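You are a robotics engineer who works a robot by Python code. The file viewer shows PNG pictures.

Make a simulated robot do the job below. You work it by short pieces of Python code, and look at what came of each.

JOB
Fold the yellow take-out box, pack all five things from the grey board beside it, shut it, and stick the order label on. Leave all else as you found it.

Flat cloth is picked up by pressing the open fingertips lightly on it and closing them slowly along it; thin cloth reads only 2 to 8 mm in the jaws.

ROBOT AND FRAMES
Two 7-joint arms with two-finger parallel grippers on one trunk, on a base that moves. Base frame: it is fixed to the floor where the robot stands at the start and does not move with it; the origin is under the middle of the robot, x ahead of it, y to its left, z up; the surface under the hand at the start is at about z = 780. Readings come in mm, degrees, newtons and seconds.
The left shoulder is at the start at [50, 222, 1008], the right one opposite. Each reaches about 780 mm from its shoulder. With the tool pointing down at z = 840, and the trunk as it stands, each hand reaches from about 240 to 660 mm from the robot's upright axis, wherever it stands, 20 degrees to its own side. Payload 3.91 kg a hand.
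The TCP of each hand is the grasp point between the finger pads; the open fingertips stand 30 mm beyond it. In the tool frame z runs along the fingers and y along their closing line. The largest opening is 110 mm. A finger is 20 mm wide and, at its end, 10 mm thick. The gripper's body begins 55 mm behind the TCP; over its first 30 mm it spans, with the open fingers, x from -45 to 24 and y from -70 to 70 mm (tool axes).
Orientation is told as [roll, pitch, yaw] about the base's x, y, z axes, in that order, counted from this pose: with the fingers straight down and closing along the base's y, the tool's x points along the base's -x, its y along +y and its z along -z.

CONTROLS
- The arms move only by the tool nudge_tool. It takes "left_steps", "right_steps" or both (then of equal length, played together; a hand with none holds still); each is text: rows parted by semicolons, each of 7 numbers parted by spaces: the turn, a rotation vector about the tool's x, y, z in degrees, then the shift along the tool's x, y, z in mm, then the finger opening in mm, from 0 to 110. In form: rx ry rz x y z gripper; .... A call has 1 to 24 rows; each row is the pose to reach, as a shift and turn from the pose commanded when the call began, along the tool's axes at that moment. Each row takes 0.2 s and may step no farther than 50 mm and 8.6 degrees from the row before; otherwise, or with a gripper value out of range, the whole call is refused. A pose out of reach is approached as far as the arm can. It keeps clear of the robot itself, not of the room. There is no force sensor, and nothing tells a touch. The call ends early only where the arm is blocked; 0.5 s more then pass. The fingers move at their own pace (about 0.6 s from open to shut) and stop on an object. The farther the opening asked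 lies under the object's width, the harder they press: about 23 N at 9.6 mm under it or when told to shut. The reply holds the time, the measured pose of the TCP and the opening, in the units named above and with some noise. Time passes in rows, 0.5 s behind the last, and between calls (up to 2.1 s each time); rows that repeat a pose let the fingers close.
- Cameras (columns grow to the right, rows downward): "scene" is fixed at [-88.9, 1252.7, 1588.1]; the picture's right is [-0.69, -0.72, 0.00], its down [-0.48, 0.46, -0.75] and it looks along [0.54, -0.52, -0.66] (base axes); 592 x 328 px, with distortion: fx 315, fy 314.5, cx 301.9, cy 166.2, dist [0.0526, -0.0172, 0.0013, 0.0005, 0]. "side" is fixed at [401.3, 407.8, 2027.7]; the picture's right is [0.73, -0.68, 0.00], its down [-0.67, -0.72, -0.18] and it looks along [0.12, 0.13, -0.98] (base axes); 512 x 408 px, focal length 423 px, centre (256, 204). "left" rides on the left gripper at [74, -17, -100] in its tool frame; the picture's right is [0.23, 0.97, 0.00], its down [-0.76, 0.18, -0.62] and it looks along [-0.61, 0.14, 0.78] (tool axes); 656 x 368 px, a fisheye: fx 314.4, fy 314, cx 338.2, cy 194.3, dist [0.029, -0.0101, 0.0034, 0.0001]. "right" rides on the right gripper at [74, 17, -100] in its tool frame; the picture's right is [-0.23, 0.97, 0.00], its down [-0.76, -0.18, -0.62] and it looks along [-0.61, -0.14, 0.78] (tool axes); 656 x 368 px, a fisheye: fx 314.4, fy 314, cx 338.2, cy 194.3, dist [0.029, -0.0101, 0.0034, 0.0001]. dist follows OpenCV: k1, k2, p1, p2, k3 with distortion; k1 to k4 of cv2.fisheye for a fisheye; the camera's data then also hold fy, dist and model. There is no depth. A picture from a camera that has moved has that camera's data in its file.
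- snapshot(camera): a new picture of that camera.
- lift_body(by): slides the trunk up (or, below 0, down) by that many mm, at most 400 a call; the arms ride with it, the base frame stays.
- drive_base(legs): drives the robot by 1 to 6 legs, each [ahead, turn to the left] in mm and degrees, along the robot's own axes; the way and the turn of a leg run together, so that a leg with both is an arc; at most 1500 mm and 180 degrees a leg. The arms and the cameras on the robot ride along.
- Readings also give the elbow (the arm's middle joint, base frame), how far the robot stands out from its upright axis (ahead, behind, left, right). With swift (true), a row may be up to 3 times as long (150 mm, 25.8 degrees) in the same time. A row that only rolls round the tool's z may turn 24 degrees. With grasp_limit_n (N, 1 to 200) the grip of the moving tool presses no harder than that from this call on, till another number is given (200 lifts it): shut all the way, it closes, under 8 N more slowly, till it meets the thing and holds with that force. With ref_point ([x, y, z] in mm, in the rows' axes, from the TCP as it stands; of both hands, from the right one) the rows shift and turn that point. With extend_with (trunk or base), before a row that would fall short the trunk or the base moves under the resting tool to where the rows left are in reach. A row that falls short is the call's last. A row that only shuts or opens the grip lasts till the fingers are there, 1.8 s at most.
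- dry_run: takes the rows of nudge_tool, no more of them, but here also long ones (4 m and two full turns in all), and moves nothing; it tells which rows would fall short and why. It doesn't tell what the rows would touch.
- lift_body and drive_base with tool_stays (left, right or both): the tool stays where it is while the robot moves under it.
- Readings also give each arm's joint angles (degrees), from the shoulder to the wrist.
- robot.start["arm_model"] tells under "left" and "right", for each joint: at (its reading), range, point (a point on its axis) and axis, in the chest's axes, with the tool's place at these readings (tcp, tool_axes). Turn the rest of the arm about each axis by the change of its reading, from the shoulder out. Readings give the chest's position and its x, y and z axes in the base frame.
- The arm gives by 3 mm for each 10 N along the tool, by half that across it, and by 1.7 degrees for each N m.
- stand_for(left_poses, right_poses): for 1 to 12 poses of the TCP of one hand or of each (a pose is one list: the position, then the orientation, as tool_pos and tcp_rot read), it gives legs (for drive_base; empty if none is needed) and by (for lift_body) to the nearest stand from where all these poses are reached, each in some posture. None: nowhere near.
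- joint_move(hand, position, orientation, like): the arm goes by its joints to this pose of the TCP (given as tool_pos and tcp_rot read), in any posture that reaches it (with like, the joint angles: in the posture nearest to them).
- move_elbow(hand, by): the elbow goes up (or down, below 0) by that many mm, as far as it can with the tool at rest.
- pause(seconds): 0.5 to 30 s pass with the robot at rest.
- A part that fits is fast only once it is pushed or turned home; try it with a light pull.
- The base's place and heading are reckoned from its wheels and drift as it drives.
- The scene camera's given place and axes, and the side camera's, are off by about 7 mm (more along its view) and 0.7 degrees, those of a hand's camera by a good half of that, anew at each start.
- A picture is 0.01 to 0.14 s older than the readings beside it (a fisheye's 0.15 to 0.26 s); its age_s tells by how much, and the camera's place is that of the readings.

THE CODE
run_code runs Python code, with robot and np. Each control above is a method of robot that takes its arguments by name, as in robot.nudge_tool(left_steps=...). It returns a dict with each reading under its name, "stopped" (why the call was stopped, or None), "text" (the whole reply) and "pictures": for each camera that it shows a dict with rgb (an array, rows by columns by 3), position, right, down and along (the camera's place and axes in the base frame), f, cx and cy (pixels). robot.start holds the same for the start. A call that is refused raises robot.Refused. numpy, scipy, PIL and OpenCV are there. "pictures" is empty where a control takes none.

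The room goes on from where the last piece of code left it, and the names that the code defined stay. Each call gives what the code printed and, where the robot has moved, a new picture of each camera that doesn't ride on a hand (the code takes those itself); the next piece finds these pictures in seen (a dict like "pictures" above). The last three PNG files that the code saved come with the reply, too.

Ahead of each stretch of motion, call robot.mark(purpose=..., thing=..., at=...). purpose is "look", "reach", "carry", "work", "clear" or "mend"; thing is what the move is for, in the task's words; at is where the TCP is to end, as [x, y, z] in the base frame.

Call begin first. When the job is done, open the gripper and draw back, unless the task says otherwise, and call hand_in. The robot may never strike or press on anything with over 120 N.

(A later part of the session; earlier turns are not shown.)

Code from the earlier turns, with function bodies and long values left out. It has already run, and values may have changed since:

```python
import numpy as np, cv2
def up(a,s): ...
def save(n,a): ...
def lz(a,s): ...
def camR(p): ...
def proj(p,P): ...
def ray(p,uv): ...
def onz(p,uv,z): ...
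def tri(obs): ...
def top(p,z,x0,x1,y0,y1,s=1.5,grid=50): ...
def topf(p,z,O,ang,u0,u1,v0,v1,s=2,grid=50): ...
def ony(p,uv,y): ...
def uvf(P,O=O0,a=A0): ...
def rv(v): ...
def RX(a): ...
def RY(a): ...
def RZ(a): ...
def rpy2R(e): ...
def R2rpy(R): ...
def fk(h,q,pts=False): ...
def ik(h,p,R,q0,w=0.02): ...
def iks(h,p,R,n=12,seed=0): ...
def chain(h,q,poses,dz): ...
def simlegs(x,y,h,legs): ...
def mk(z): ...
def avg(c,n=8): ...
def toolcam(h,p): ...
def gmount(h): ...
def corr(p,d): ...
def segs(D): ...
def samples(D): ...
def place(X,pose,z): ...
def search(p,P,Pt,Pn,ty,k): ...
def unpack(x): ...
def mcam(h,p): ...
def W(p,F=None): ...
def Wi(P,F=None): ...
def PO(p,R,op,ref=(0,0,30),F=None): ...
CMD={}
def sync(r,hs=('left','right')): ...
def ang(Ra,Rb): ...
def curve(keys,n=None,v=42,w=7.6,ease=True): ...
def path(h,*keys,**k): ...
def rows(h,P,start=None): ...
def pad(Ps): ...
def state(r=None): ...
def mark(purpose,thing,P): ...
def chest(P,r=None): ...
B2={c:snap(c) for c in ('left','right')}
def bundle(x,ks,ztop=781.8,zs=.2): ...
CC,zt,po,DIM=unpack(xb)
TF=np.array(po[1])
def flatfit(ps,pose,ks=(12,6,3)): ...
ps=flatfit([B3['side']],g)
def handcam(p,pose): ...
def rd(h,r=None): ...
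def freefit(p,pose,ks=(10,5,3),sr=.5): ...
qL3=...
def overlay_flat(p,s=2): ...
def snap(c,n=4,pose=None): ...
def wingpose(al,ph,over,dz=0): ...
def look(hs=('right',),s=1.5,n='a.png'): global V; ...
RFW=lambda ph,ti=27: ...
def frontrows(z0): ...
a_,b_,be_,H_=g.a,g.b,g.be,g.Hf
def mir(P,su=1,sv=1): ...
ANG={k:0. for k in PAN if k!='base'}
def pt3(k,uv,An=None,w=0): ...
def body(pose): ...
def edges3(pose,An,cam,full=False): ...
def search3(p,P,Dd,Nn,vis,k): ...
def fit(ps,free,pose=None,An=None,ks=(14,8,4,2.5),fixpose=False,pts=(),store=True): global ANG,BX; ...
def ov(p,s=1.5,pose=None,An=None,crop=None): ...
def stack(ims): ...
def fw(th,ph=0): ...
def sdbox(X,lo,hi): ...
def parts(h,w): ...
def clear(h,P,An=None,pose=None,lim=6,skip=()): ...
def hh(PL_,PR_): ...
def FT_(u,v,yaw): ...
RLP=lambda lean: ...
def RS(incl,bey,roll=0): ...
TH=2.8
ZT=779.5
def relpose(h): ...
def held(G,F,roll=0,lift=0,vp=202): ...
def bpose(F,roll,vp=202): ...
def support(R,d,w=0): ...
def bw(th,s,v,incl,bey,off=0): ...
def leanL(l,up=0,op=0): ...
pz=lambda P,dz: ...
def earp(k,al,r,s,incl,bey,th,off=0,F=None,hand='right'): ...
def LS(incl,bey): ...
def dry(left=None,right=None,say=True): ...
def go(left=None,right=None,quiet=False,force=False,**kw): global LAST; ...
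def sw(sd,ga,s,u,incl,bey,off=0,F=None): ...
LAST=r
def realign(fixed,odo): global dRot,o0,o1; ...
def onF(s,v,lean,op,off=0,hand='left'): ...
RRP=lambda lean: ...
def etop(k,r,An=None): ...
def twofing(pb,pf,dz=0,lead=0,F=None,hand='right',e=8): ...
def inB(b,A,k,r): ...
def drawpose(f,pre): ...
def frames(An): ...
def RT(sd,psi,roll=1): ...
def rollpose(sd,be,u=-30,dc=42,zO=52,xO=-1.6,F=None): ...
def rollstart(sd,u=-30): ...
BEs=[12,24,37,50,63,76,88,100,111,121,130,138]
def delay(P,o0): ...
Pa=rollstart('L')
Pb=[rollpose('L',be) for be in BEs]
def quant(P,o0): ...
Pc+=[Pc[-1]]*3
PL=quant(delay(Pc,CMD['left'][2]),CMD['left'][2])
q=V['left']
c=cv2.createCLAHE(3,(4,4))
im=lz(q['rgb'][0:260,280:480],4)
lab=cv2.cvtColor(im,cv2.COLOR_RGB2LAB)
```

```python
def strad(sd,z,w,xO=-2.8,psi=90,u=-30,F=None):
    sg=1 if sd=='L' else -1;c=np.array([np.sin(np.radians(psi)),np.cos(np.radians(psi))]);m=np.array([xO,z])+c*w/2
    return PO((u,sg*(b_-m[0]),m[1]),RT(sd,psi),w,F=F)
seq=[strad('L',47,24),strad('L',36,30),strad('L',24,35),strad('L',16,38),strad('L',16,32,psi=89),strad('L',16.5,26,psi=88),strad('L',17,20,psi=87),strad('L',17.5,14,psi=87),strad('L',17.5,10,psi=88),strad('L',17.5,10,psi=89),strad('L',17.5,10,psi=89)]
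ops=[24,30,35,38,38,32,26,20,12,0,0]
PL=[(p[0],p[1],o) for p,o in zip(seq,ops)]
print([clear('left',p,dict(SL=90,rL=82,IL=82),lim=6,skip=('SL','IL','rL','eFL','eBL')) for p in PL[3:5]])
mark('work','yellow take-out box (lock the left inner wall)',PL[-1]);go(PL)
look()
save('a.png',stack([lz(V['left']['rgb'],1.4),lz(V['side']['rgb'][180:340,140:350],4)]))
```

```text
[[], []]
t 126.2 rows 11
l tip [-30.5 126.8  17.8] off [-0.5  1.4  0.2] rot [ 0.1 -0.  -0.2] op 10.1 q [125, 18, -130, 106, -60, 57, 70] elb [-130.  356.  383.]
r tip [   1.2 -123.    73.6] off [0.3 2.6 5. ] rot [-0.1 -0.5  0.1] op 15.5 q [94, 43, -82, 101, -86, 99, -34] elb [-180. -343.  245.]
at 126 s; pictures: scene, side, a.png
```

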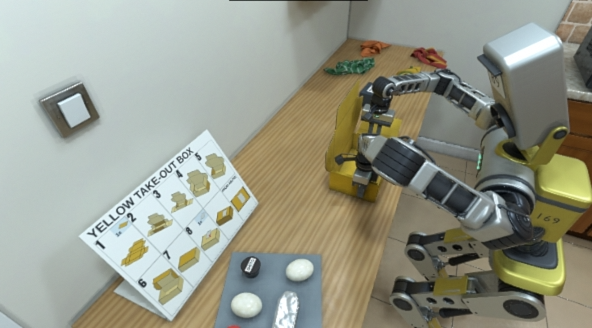

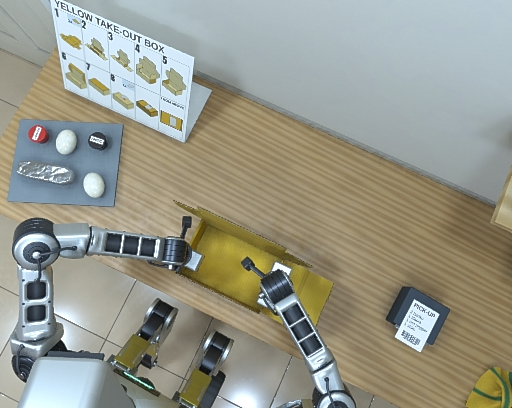

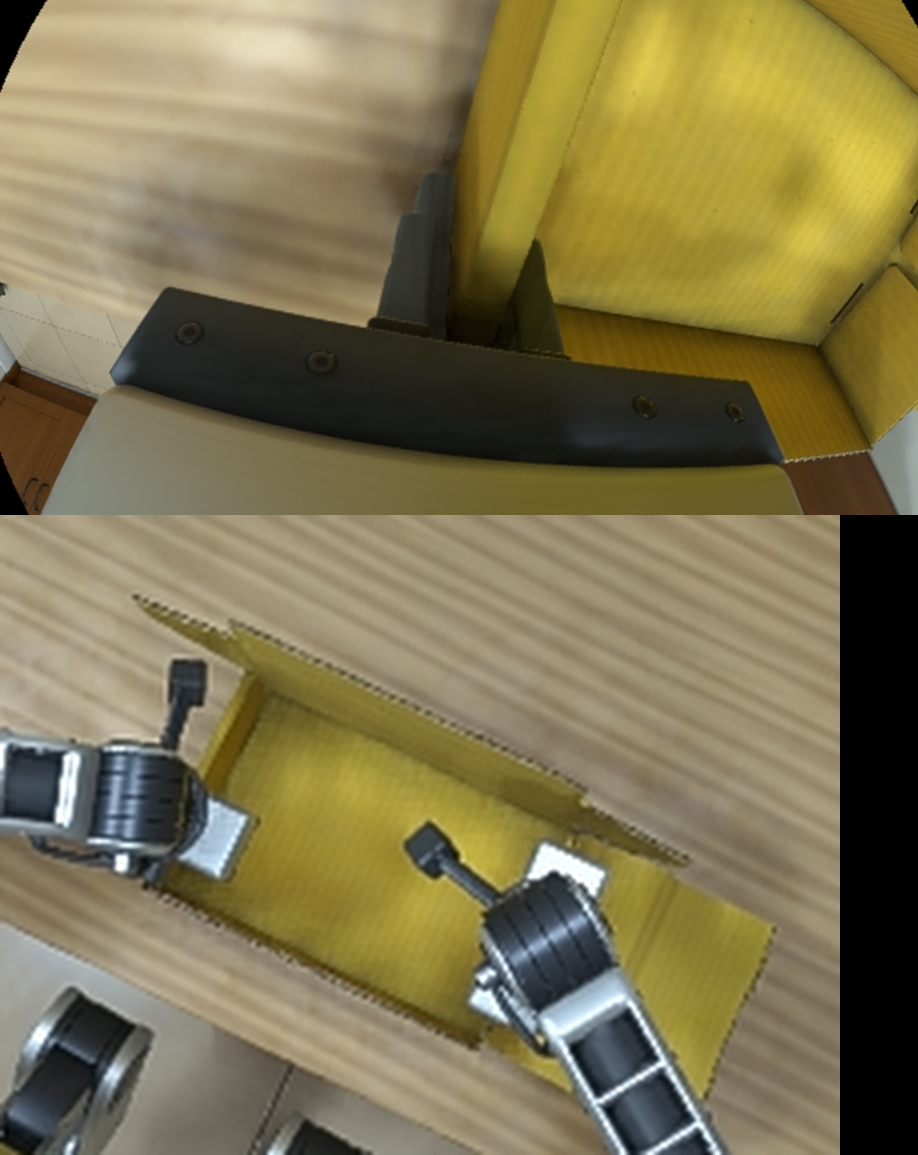

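```python
print(LAST['text'].split('\n')[-3:],LAST.keys())
q=B2['right'];q=corr(q['raw'],CC['right']);Fq=TF
qq=corr(qL3,np.zeros(6));Fb=FT_(-60.1,62.9,-.95)
im1=topf(qq,781.6,ps[:2],ps[2],-90,-15,110,140,12,5)
im2=topf(q,781.6,Fq[:2],Fq[2],15,90,-140,-110,12,5)
save('a.png',np.hstack([im1,im2]))
```

```text
['stands out: [505.0, 293.0, 365.0, 473.0]', 'chest position: [-50.8, 395.8, 1007.0]', 'chest axes: [[0.9499, 0.3126, 0.0009], [-0.3126, 0.9499, -0.0005], [-0.001, 0.0002, 1.0]]'] dict_keys(['stopped', 'text', 'time_s', 'left_tool_pos', 'left_tcp_rot', 'left_opening', 'left_joint angles', 'left_elbow', 'right_tool_pos', 'right_tcp_rot', 'right_opening', 'right_joint angles', 'right_elbow', "left joints allow a turn about the tool's z of", 'trunk travel left (down, up)', 'robot x, y, heading', 'stands out', 'chest position', 'chest axes', 'pictures'])
at 126 s; pictures: a.png
```

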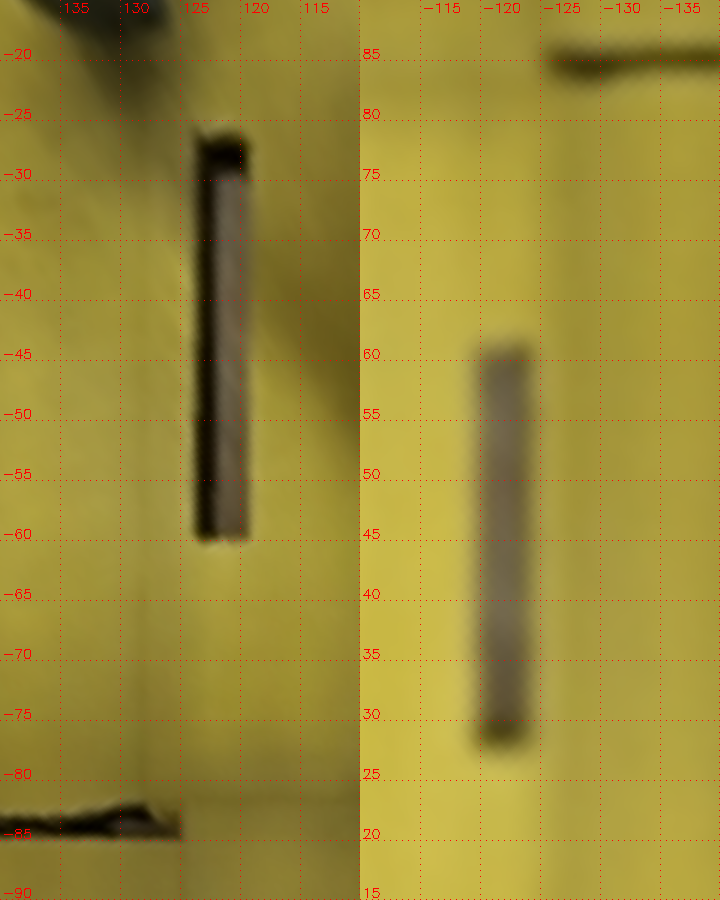

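```python
t0=Wi(CMD['left'][0]+CMD['left'][1]@[0,0,30]);print(t0)
PL=[PO(t0+[0,dv,dz],RT('L',ps_),0) for ps_,dv,dz in ((92,-.7,0),(95,-1.4,-1),(96,-1.6,-3),(96,-1.6,-6),(96,-1.6,-6))]
mark('work','yellow take-out box (press the left tabs home)',PL[-1]);go(PL)
look()
save('a.png',lz(V['left']['rgb'],1.4))
```

```text
[-30.         125.43140782  17.58726203]
t 127.3 rows 5
l tip [-30.2 125.   18.8] off [-0.2  2.9  7.4] rot [-3.2  0.  -0.2] op 10.9 q [124, 15, -129, 104, -61, 61, 72] elb [-124.  345.  382.]
r tip [   1.9 -124.7   73.6] off [0.9 1.1 5. ] rot [-0.4 -0.6  0. ] op 15.5 q [94, 43, -83, 100, -86, 99, -34] elb [-178. -346.  249.]
at 127 s; pictures: scene, side, a.png
```

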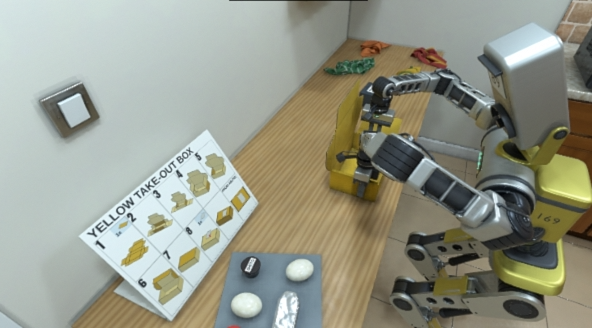

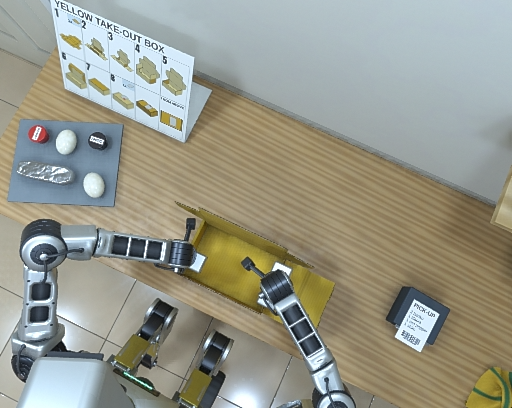

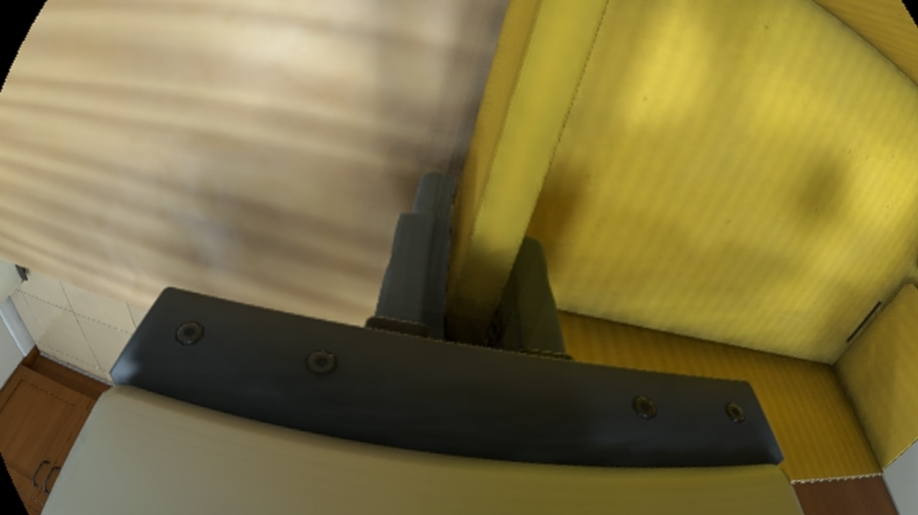

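```python
PL=[PO(t0+[0,-.5,0],RT('L',92),0),PO(t0+[0,-2,1],RT('L',90),24),PO(t0+[0,-6,8],RT('L',90),40),PO(t0+[0,-8,22],RT('L',90),44)]
mark('clear','yellow take-out box (left wall)',PL[-1]);go(PL)
look();b6,A6=fit([V['side'],V['scene'],V['right'],V['left']],['B','F','SL','lid'],An={**ANG,'SL':90,'rL':90,'IL':91},ks=(12,6,3))
save('a.png',stack([lz(V['left']['rgb'],1.4),lz(V['side']['rgb'][180:340,140:350],4)]))
```

```text
t 128.5 rows 4
l tip [-31.  118.8  40.7] off [-0.9  1.6  1.1] rot [-0.4  0.1 -0.4] op 44.1 q [126, 18, -127, 104, -59, 62, 70] elb [-133.  356.  385.]
r tip [   1.4 -126.    72.8] off [ 0.5 -0.3  4.2] rot [-0.3 -0.5 -0.1] op 14.7 q [94, 43, -82, 100, -86, 99, -34] elb [-178. -346.  249.]
['si', 'sc', 'ri', 'le'] [110, 133, 78, 26] T [-63.3  85.3] -0.14 [] {'B': (92.1, 44), 'F': (88.3, 37), 'SL': (89.0, 26), 'lid': (-2.3, 29)} med 1.12
at 129 s; pictures: scene, side, a.png
```

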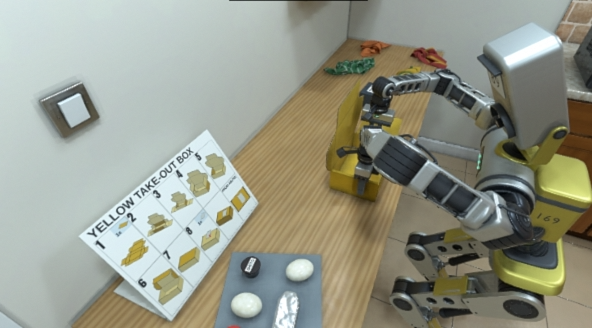

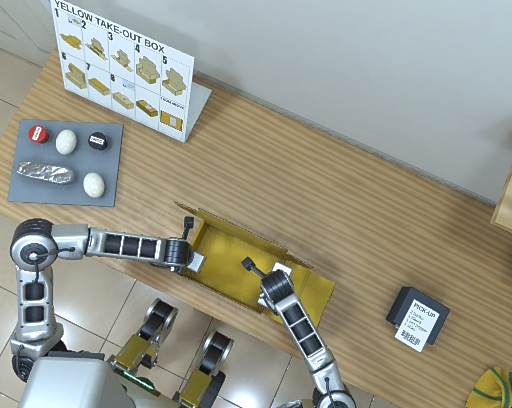

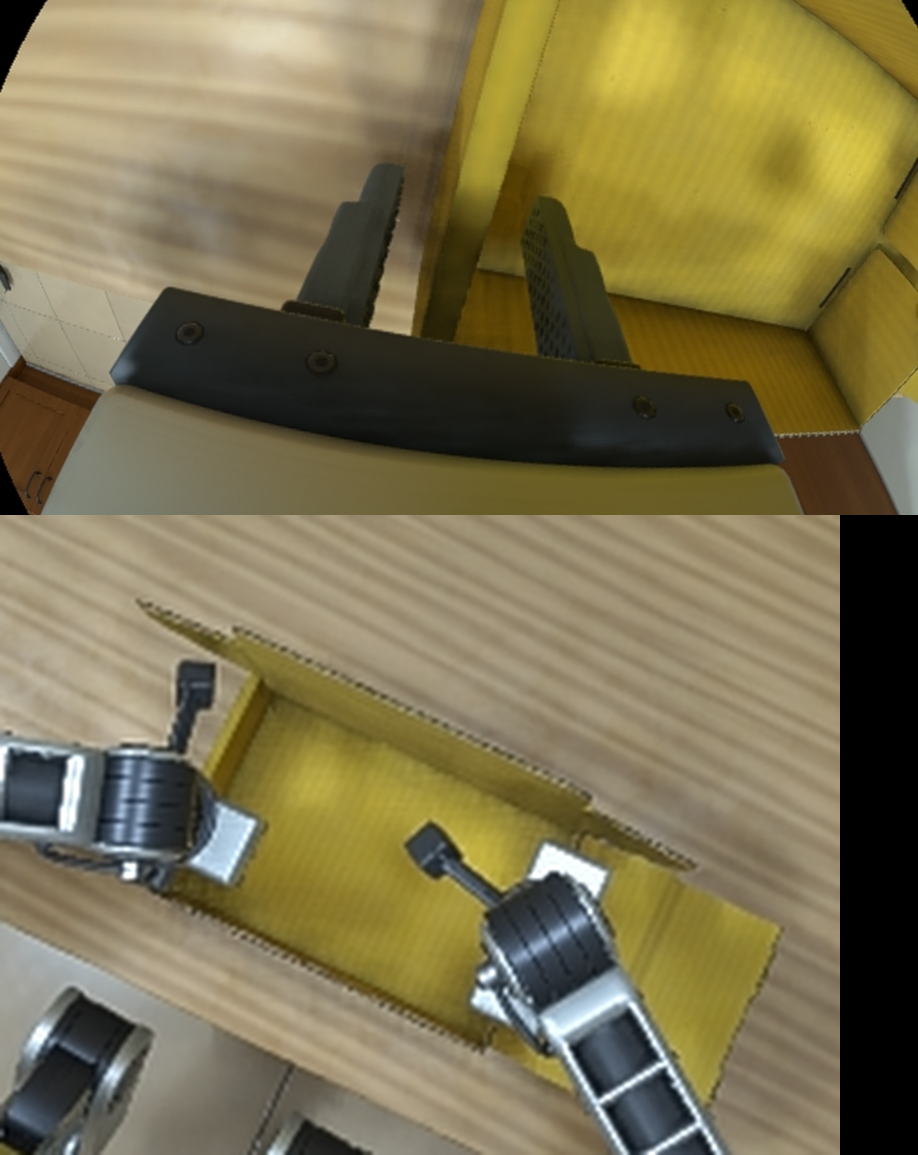

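```python
ANG.update(rL=90,IL=90.5,SL=90,SR=35,eBR=84,eFR=84)
BX=FT_(-63.8,85.6,-.1)
PL=[PO((-30,122,32),RT('L',91),26),PO((-30,123.5,26),RT('L',91),20),PO((-30,123.5,26),RT('L',91),0),PO((-30,123.5,26),RT('L',91),0),PO((-30,123.5,21.5),RT('L',91),0)]
r0=Wi(CMD['right'][0]+CMD['right'][1]@[0,0,30])
PR=[CMD['right']]*4+path('right',PO(r0+[0,0,20],RS(88,0),16),PO((-8,-175,112),RS(64,-3),8),PO((-18,-268,124),RS(38,-8),0),PO((-22,-296,92),RS(24,-9),0),PO((-22,-262,58),RS(18,-9),0),PO((-22,-212,38),RS(16,-8),0),v=40)
print(len(PR),[(i,c) for i,c in enumerate([clear('right',p,lim=7) for p in PR]) if c and i>4])
mark('reach','yellow take-out box (right side wall)',PR[-1]);go(PL,PR)
look();b6,A6=fit([V['side'],V['scene'],V['right'],V['left']],['B','F','SR','lid','eBR','eFR'],An={**ANG,'B':87,'F':86},ks=(12,6,3))
save('a.png',stack([ov(V['left'],1.4),ov(V['side'],4,crop=(140,180,350,340))]))
```

```text
17 []
t 132.9 rows 17
l tip [-31.8 124.2  27. ] off [-1.8  1.1  5.5] rot [-0.6 -0.1 -0.2] op 9.1 q [124, 17, -128, 105, -61, 60, 71] elb [-127.  361.  381.]
r tip [ -21.7 -210.9   40.2] off [0.1 1.1 2.2] rot [-0.1  0.1 -0.4] op 0.3 q [56, 74, -71, 85, -20, 72, -101] elb [-328. -433.  178.]
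['si', 'sc', 'ri', 'le'] [161, 168, 34, 20] T [-62.6  85. ] 0.15 [] {'B': (93.5, 33), 'F': (85.2, 39), 'SR': (31.8, 31), 'lid': (-7.6, 29), 'eBR': (87.5, 23), 'eFR': (80.0, 20)} med 0.9
at 133 s; pictures: scene, side, a.png
```

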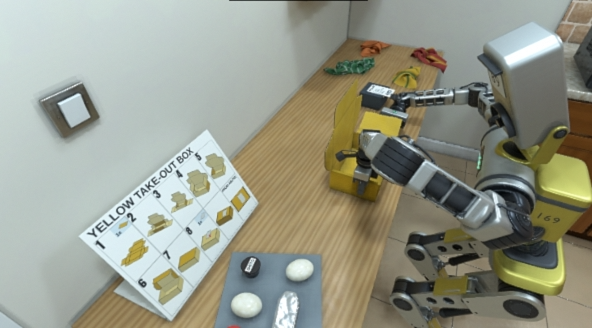

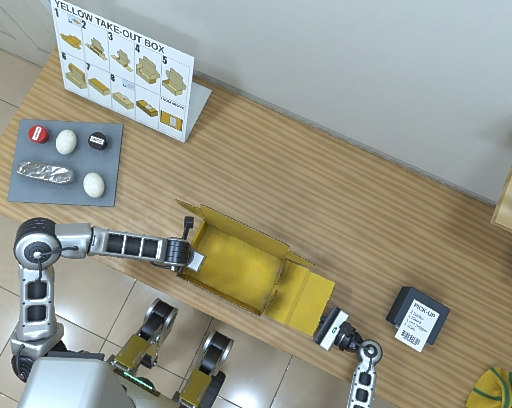

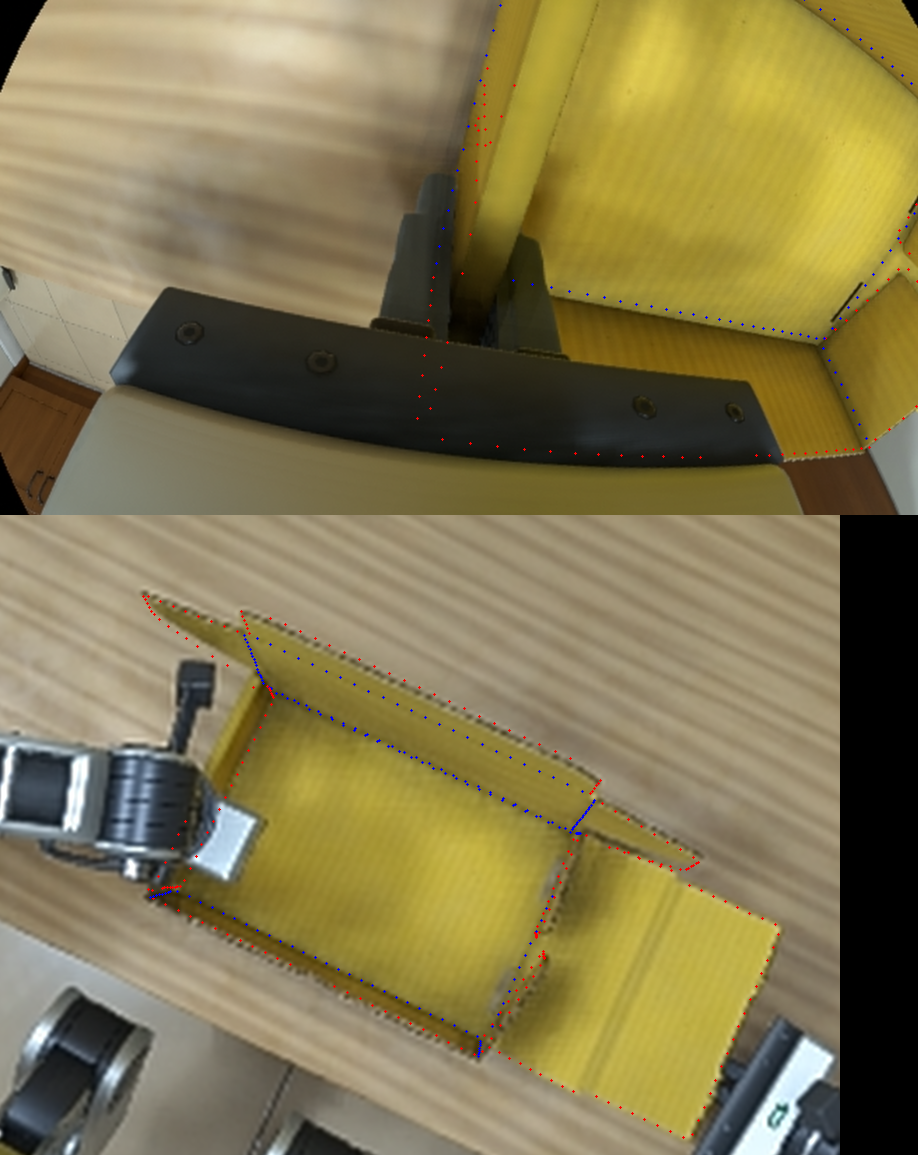

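```python
import inspect
print(state() if callable(state) else '')
print(BX, ANG)
print(BEs)
```

```text
l tip [-32.5 125.   27. ] off [-1.8  1.1  5.5] rot [-0.6 -0.1 -0.2] op 9.1 q [124, 17, -128, 105, -61, 60, 71] elb [-127.  362.  381.]
r tip [ -23.9 -210.2   40.2] off [0.1 1.1 2.2] rot [-0.1  0.1 -0.4] op 0.3 q [56, 74, -71, 85, -20, 72, -101] elb [-332. -431.  178.]
None
[388.58422463 482.21583766  21.33915755] {'F': np.float64(85.23561724537197), 'B': np.float64(93.45276767064911), 'lid': np.float64(-7.6489396599071515), 'tuck': 0, 'eFL': 89, 'eBL': 89, 'wL': 0.0, 'SL': 90, 'rL': 90, 'IL': 90.5, 'eFR': np.float64(79.9529859039644), 'eBR': np.float64(87.51192161167394), 'wR': np.float64(1.7699148402442961), 'SR': np.float64(31.844860776365003), 'rR': np.float64(1.3599568309702461), 'IR': np.float64(1.3599568309702461)}
[12, 24, 37, 50, 63, 76, 88, 100, 111, 121, 130, 138]
at 133 s; pictures: none, as the robot has not moved
```

```python
look(('left','right'))
save('b.png',np.vstack([lz(V['side']['rgb'],2)]))
save('c.png',lz(V['scene']['rgb'],2))
```

```text
at 133 s; pictures: a.png, b.png, c.png
```

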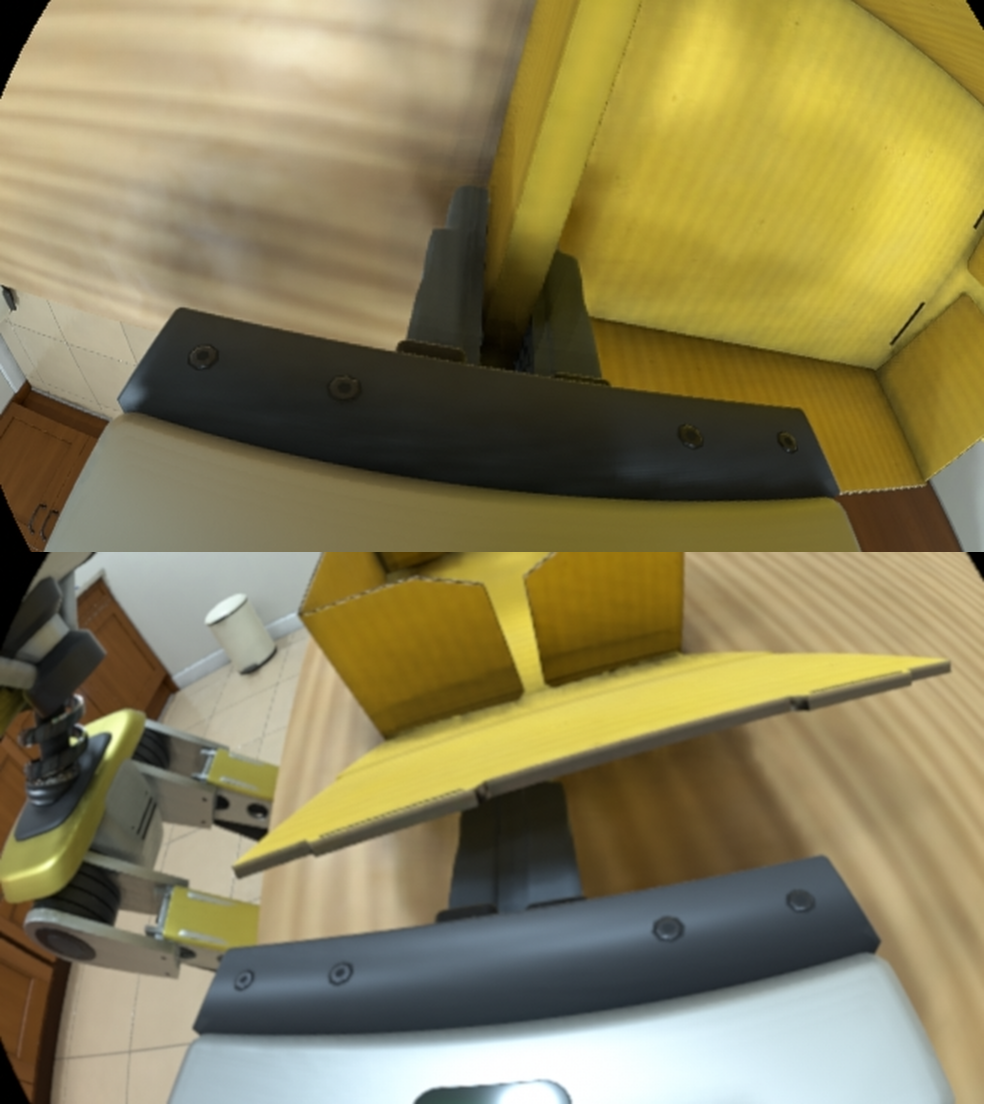

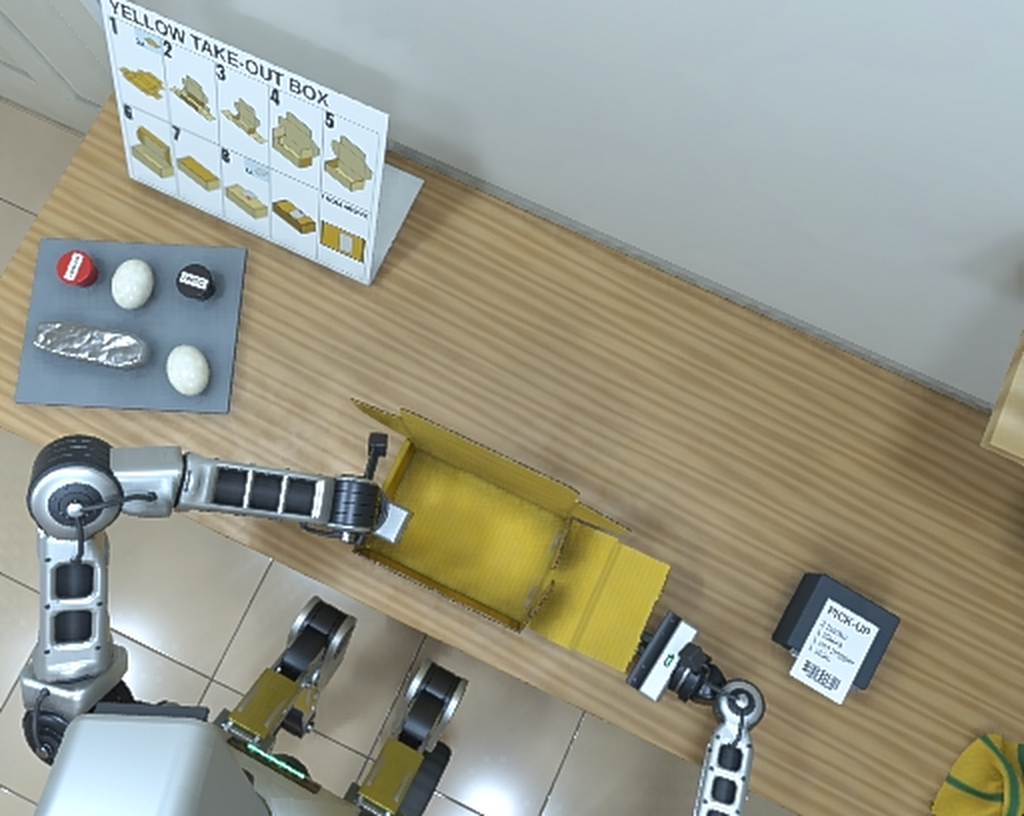

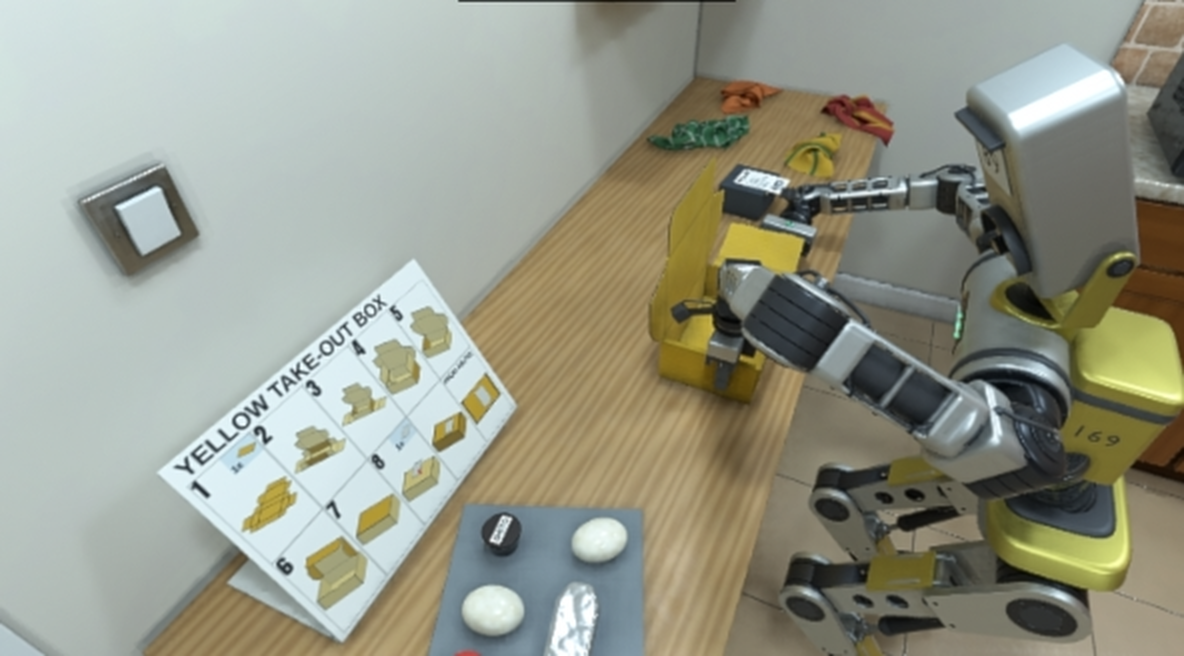

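```python
save('a.png',np.vstack([ov(V['right'],1.5),ov(V['left'],1.5)]))
K=[sw('R',44,90,-20,8,-7),sw('R',60,72,-20,9,-4),sw('R',76,66,-20,11,-2),sw('R',88,65,-20,13,-2)]
for k,g in zip(K,(44,60,76,88)):
    print(Wi(k[0]+k[1]@[0,0,30]).round(1),clear('right',k,{'SR':g,'eFR':89,'eBR':89},lim=10))
P=path('right',*K,n=10)
dry(None,P)
```

```text
[ -20.  -199.5   56.5] ['f+tip/IR 3', 'f-tip/IR 2']
[ -20.  -170.8   59.6] ['f+tip/SR 3', 'f-tip/SR 2']
[ -20.  -149.4   64. ] ['f+tip/SR 2', 'f-tip/SR 2']
[ -20.  -134.2   66.2] ['f+tip/SR 2', 'f-tip/SR 2']
dry 10 every row is in reach
at 133 s; pictures: scene, side, a.png
```

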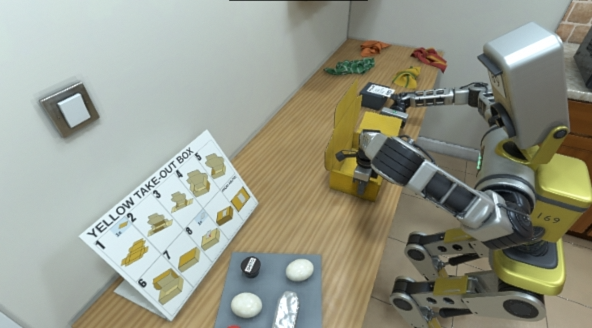

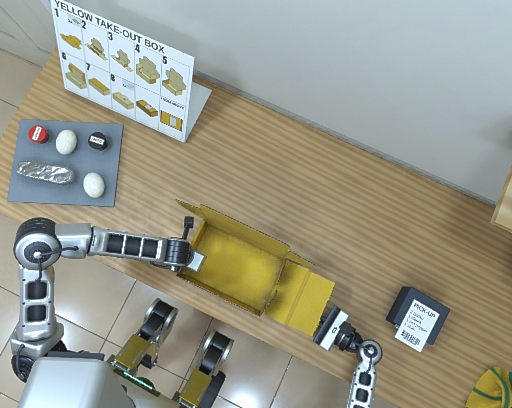

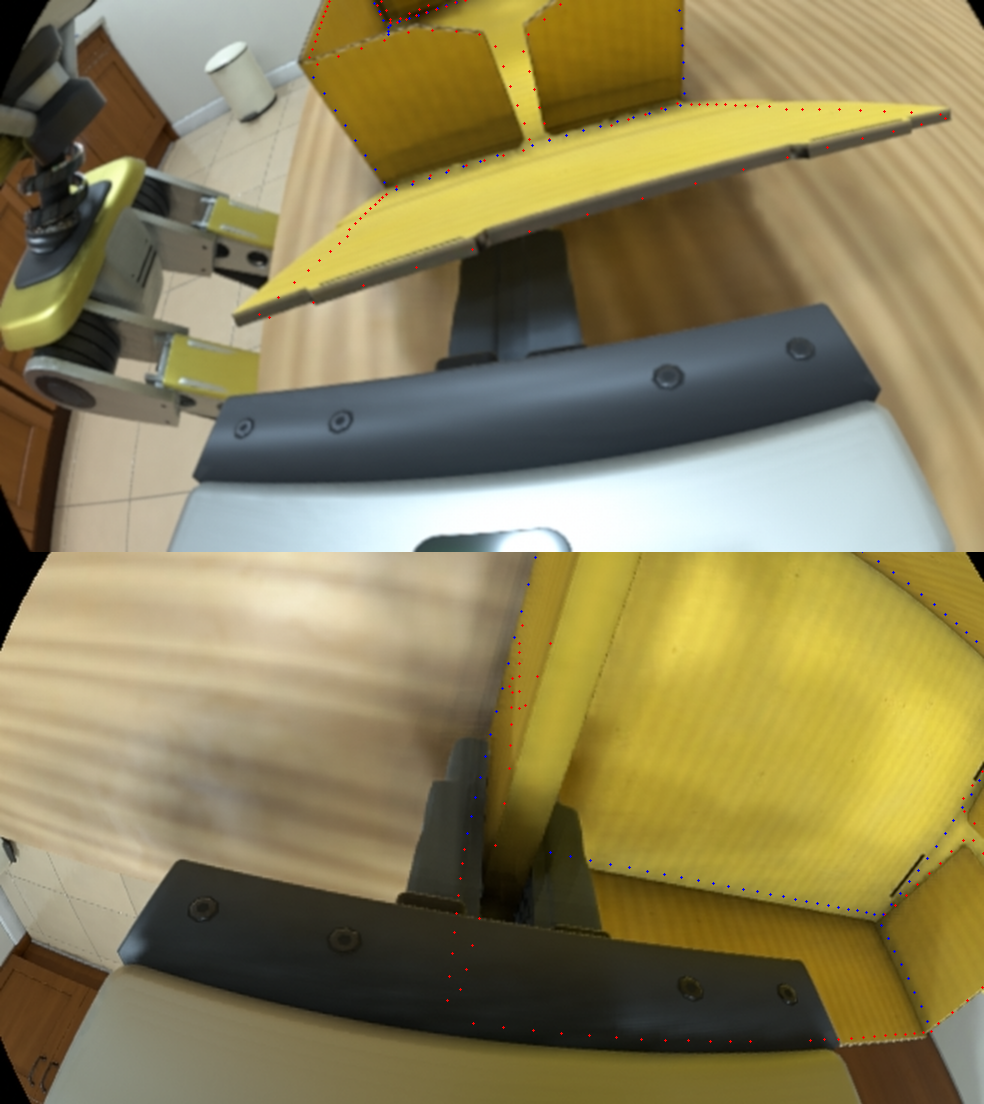

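```python
mark('work','right side wall of the box',P[-1])
go(right=P)
ANG.update(SR=88,eFR=87,eBR=88)
look(('right','left'))
save('a.png',np.vstack([ov(V['right'],1.5),ov(V['left'],1.5)]))
save('b.png',ov(V['side'],4,crop=(150,180,380,350)))
```

```text
t 135.3 rows 10
l tip [-32.5 125.   27. ] off [-1.8  1.1  5.5] rot [-0.6 -0.1 -0.2] op 9.1 q [125, 18, -128, 105, -61, 61, 71] elb [-127.  360.  379.]
r tip [ -20.5 -134.7   65.9] off [-0.6 -0.5 -0.1] rot [-0.4  0.2 -0.3] op 0.3 q [62, 68, -74, 91, -21, 67, -95] elb [-301. -422.  173.]
at 135 s; pictures: scene, side, a.png, b.png
```

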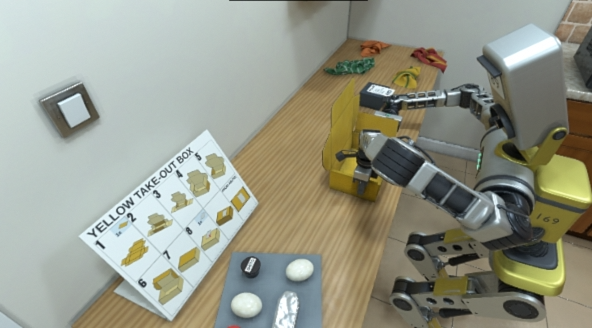

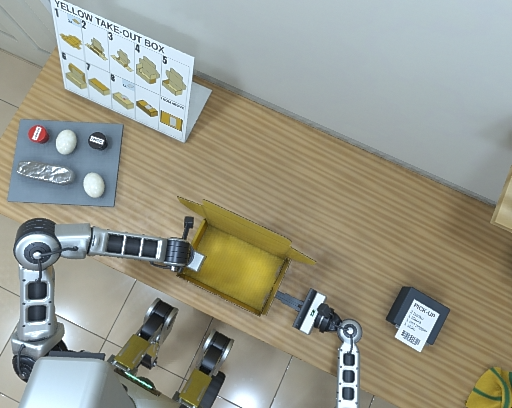

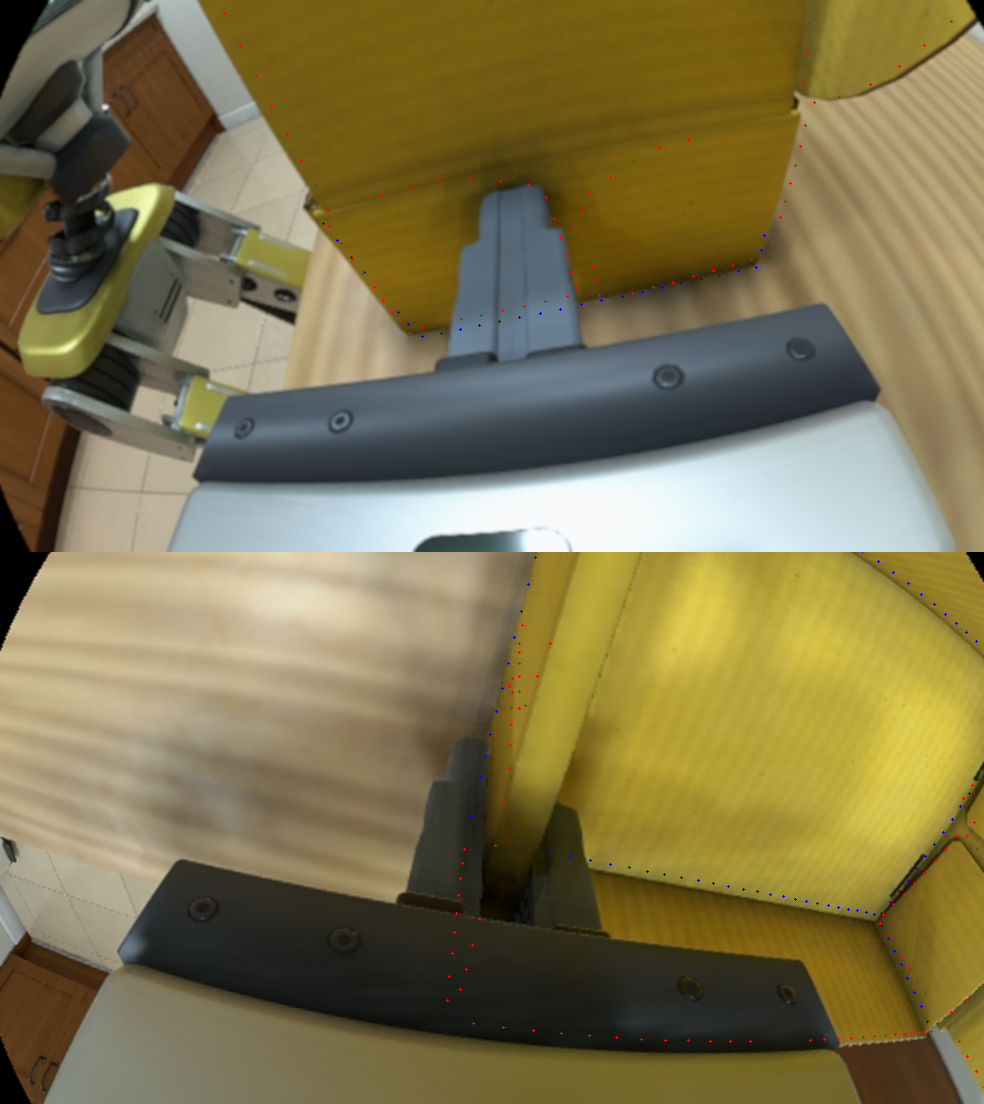

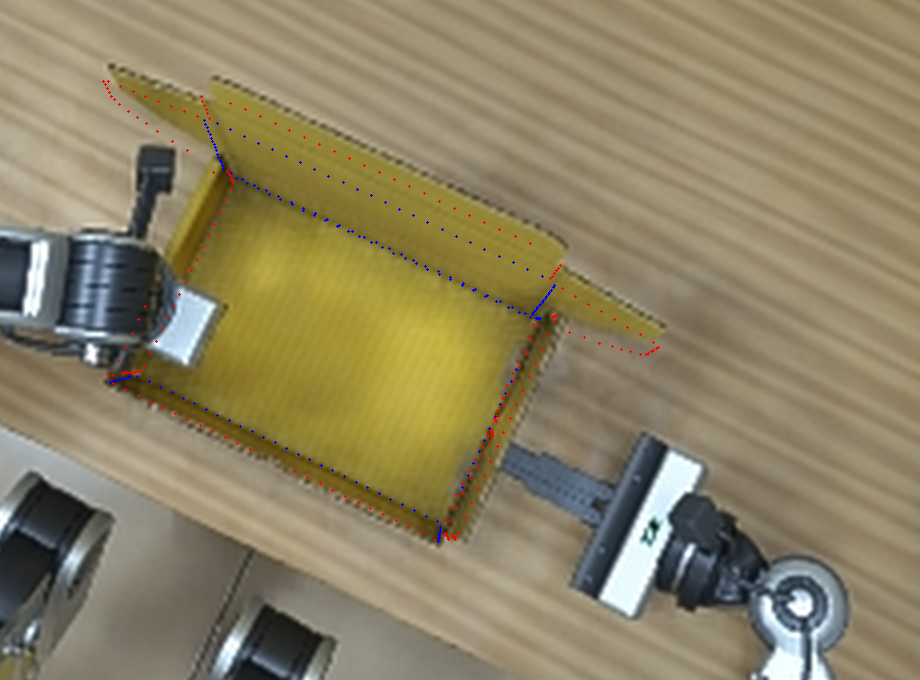

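```python
ANG.update(lid=-12,B=90,rR=0,IR=0)
po,A2=fit([V['right'],V['left'],V['side'],V['scene']],['F','B','lid','wR','SR','rR=IR'],store=False)
po,A3=fit([V['right']],['SR','rR=IR','wR'],An=A2,store=False)
print(Wi([*po[:2],ZT]))
save('a.png',np.vstack([ov(V['right'],1.5,po,A3),ov(V['left'],1.5,po,A3)]))
Pa=rollstart('R'); Pb=[rollpose('R',be) for be in BEs]
for p in Pa+Pb: print(Wi(p[0]+p[1]@[0,0,30]).round(1),round(p[2],1))
dry(None,Pa+Pb)
for p,be in zip(Pb,BEs): print(be,clear('right',p,{**A2,'SR':90,'rR':be/2,'IR':be/2},lim=8),hh(CMD['left'],p))
```

```text
['ri', 'le', 'si', 'sc'] [32, 42, 134, 164] T [-64.6  87.3] -0.37 [] {'F': (86.5, 36), 'B': (89.0, 30), 'lid': (-4.1, 20), 'wR': (-3.2, 36), 'SR': (86.6, 20), 'rR=IR': (0.6, 33)} med 0.91
['ri'] [37] T [-66.7  84.7] 1.13 [] {'SR': (88.7, 17), 'rR=IR': (-1.0, 7), 'wR': (-0.3, 6)} med 0.3
[-4.19139299 -0.26072313  0.        ]
[ -23.  -133.    71.6] 0.0
[ -26.  -132.1   77. ] 0.0
[ -27.  -132.1   78. ] 0.0
[ -28.  -132.1   79. ] 0.0
[ -29.  -132.1   80. ] 10.0
[ -30.  -132.1   81. ] 34.0
[ -30.  -131.1   89. ] 62.0
[ -30.  -129.8   93. ] 82.0
[ -30.  -124.3   92.7] 82.0
[ -30.  -119.7   91.4] 81.1
[ -30.  -115.1   89. ] 79.3
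[ -30.  -111.1   85.7] 76.5
[ -30.  -108.    81.6] 72.9
[ -30.  -105.8   77. ] 68.5
[ -30.  -104.8   72.4] 63.7
[ -30.  -104.6   67.7] 58.3
[ -30.  -105.4   63.5] 53.0
[ -30.  -106.7   59.9] 47.8
[ -30.  -108.4   56.8] 42.8
[ -30.  -110.2   54.4] 38.3
dry 20 every row is in reach
12 ['f+tip/eFR 1', 'f-tip/IR 1'] (184, 'body/f-tip')
24 ['f+tip/eFR 1', 'f-tip/IR 1'] (174, 'body/f-tip')
37 ['f+tip/eFR 1', 'f-tip/IR 1'] (164, 'body/f-tip')
50 ['f+tip/eFR 1', 'f-tip/IR 1'] (155, 'body/f-tip')
63 ['f+tip/eFR 1', 'f-tip/IR 2'] (147, 'body/f-tip')
76 ['f+tip/eFR 1', 'f-tip/IR 2'] (142, 'body/f-tip')
88 ['f+tip/eFR 2', 'f-tip/IR 2'] (139, 'body/f-tip')
100 ['f+tip/eFR 2', 'f-tip/IR 2'] (139, 'body/f-tip')
111 ['f+tip/eFR 2', 'f-tip/IR 2'] (142, 'body/f-tip')
121 ['f+tip/SR 1', 'f-tip/IR 2'] (146, 'body/f-tip')
130 ['f+tip/eFR 1', 'f+/eFR 7', 'f-tip/IR 2'] (139, 'body/body')
138 ['f+tip/eFR 1', 'f+/eFR 4', 'f-tip/IR 2'] (131, 'body/body')
at 135 s; pictures: scene, side, a.png
```

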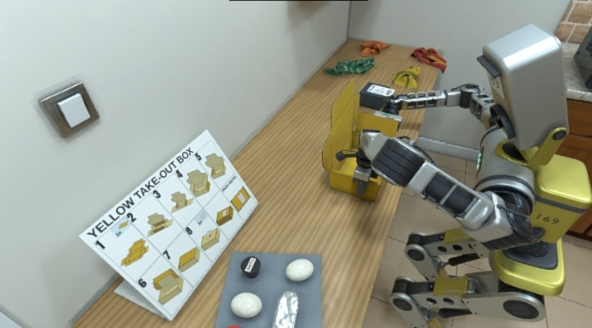

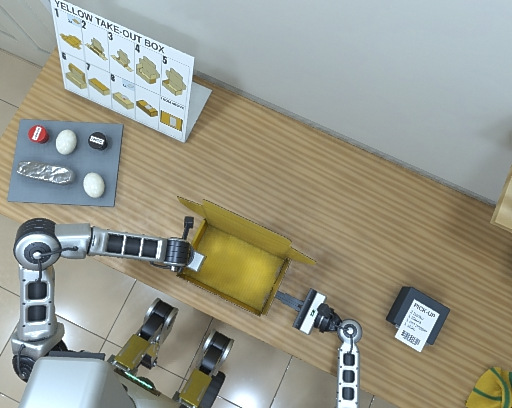

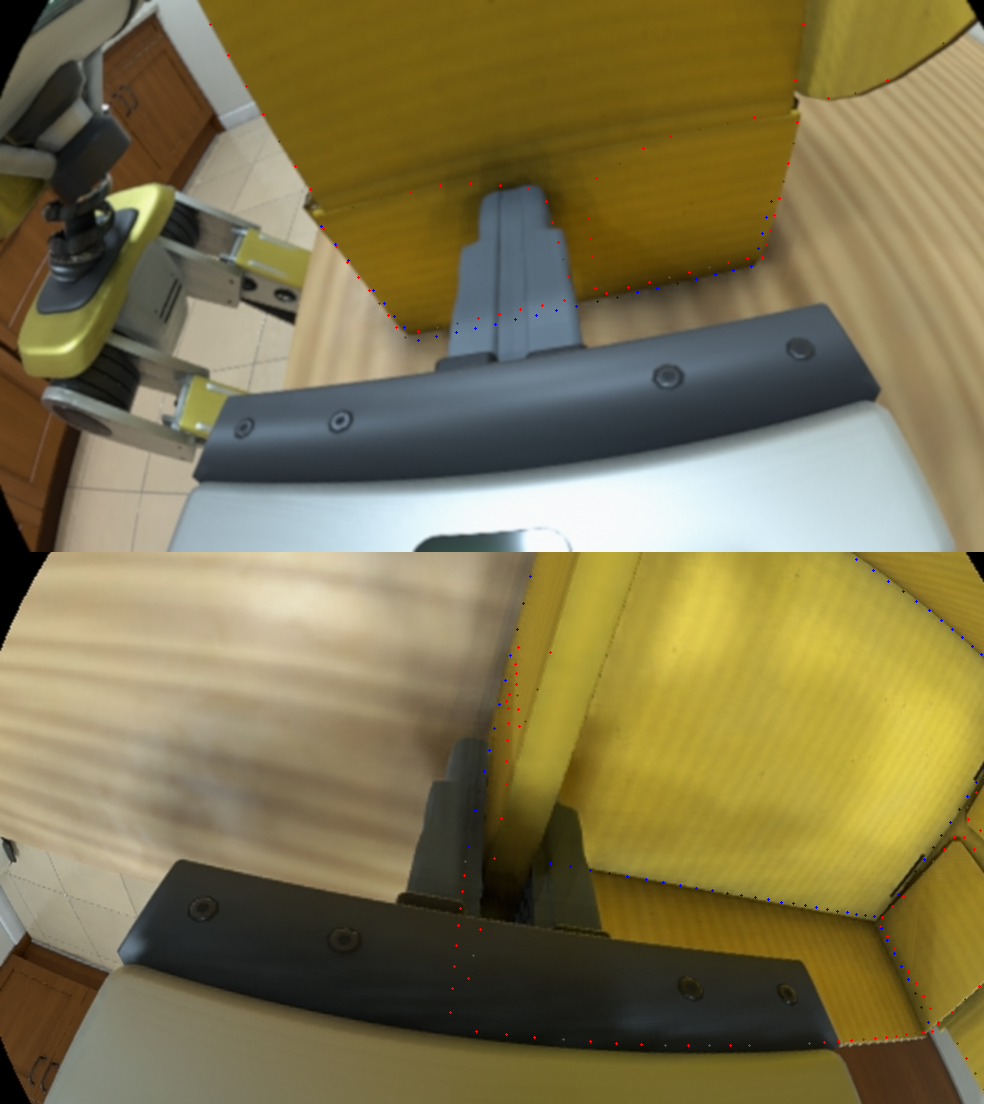

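```python
ANG.update(F=86.5,B=89,lid=-4,wR=-1,SR=88,rR=0,IR=0)
P=quant(delay(Pa+Pb+[Pb[-1]],0),0)
print([round(p[2]) for p in P])
mark('work','right inner wall of the box',P[-1])
go(right=P)
ANG.update(SR=90,rR=69,IR=69)
look(('right','left'))
save('a.png',np.vstack([ov(V['right'],1.5),ov(V['left'],1.5)]))
save('b.png',ov(V['side'],4,crop=(150,180,380,350)))
```

```text
[0, 0, 0, 0, 0, 10, 34, 62, 82, 82, 82, 82, 77, 73, 68, 64, 58, 53, 48, 43, 38]
t 140.1 rows 21
l tip [-32.4 124.8  27. ] off [-1.8  0.9  5.5] rot [-0.6 -0.1 -0.2] op 9.1 q [124, 17, -128, 105, -61, 60, 71] elb [-125.  358.  387.]
r tip [ -28.1 -110.2   56.1] off [1.9 0.2 1.7] rot [-0.3  0.  -0.6] op 39.5 q [108, 48, -104, 108, -75, 80, 56] elb [-208. -361.  289.]
at 140 s; pictures: scene, side, a.png, b.png
```

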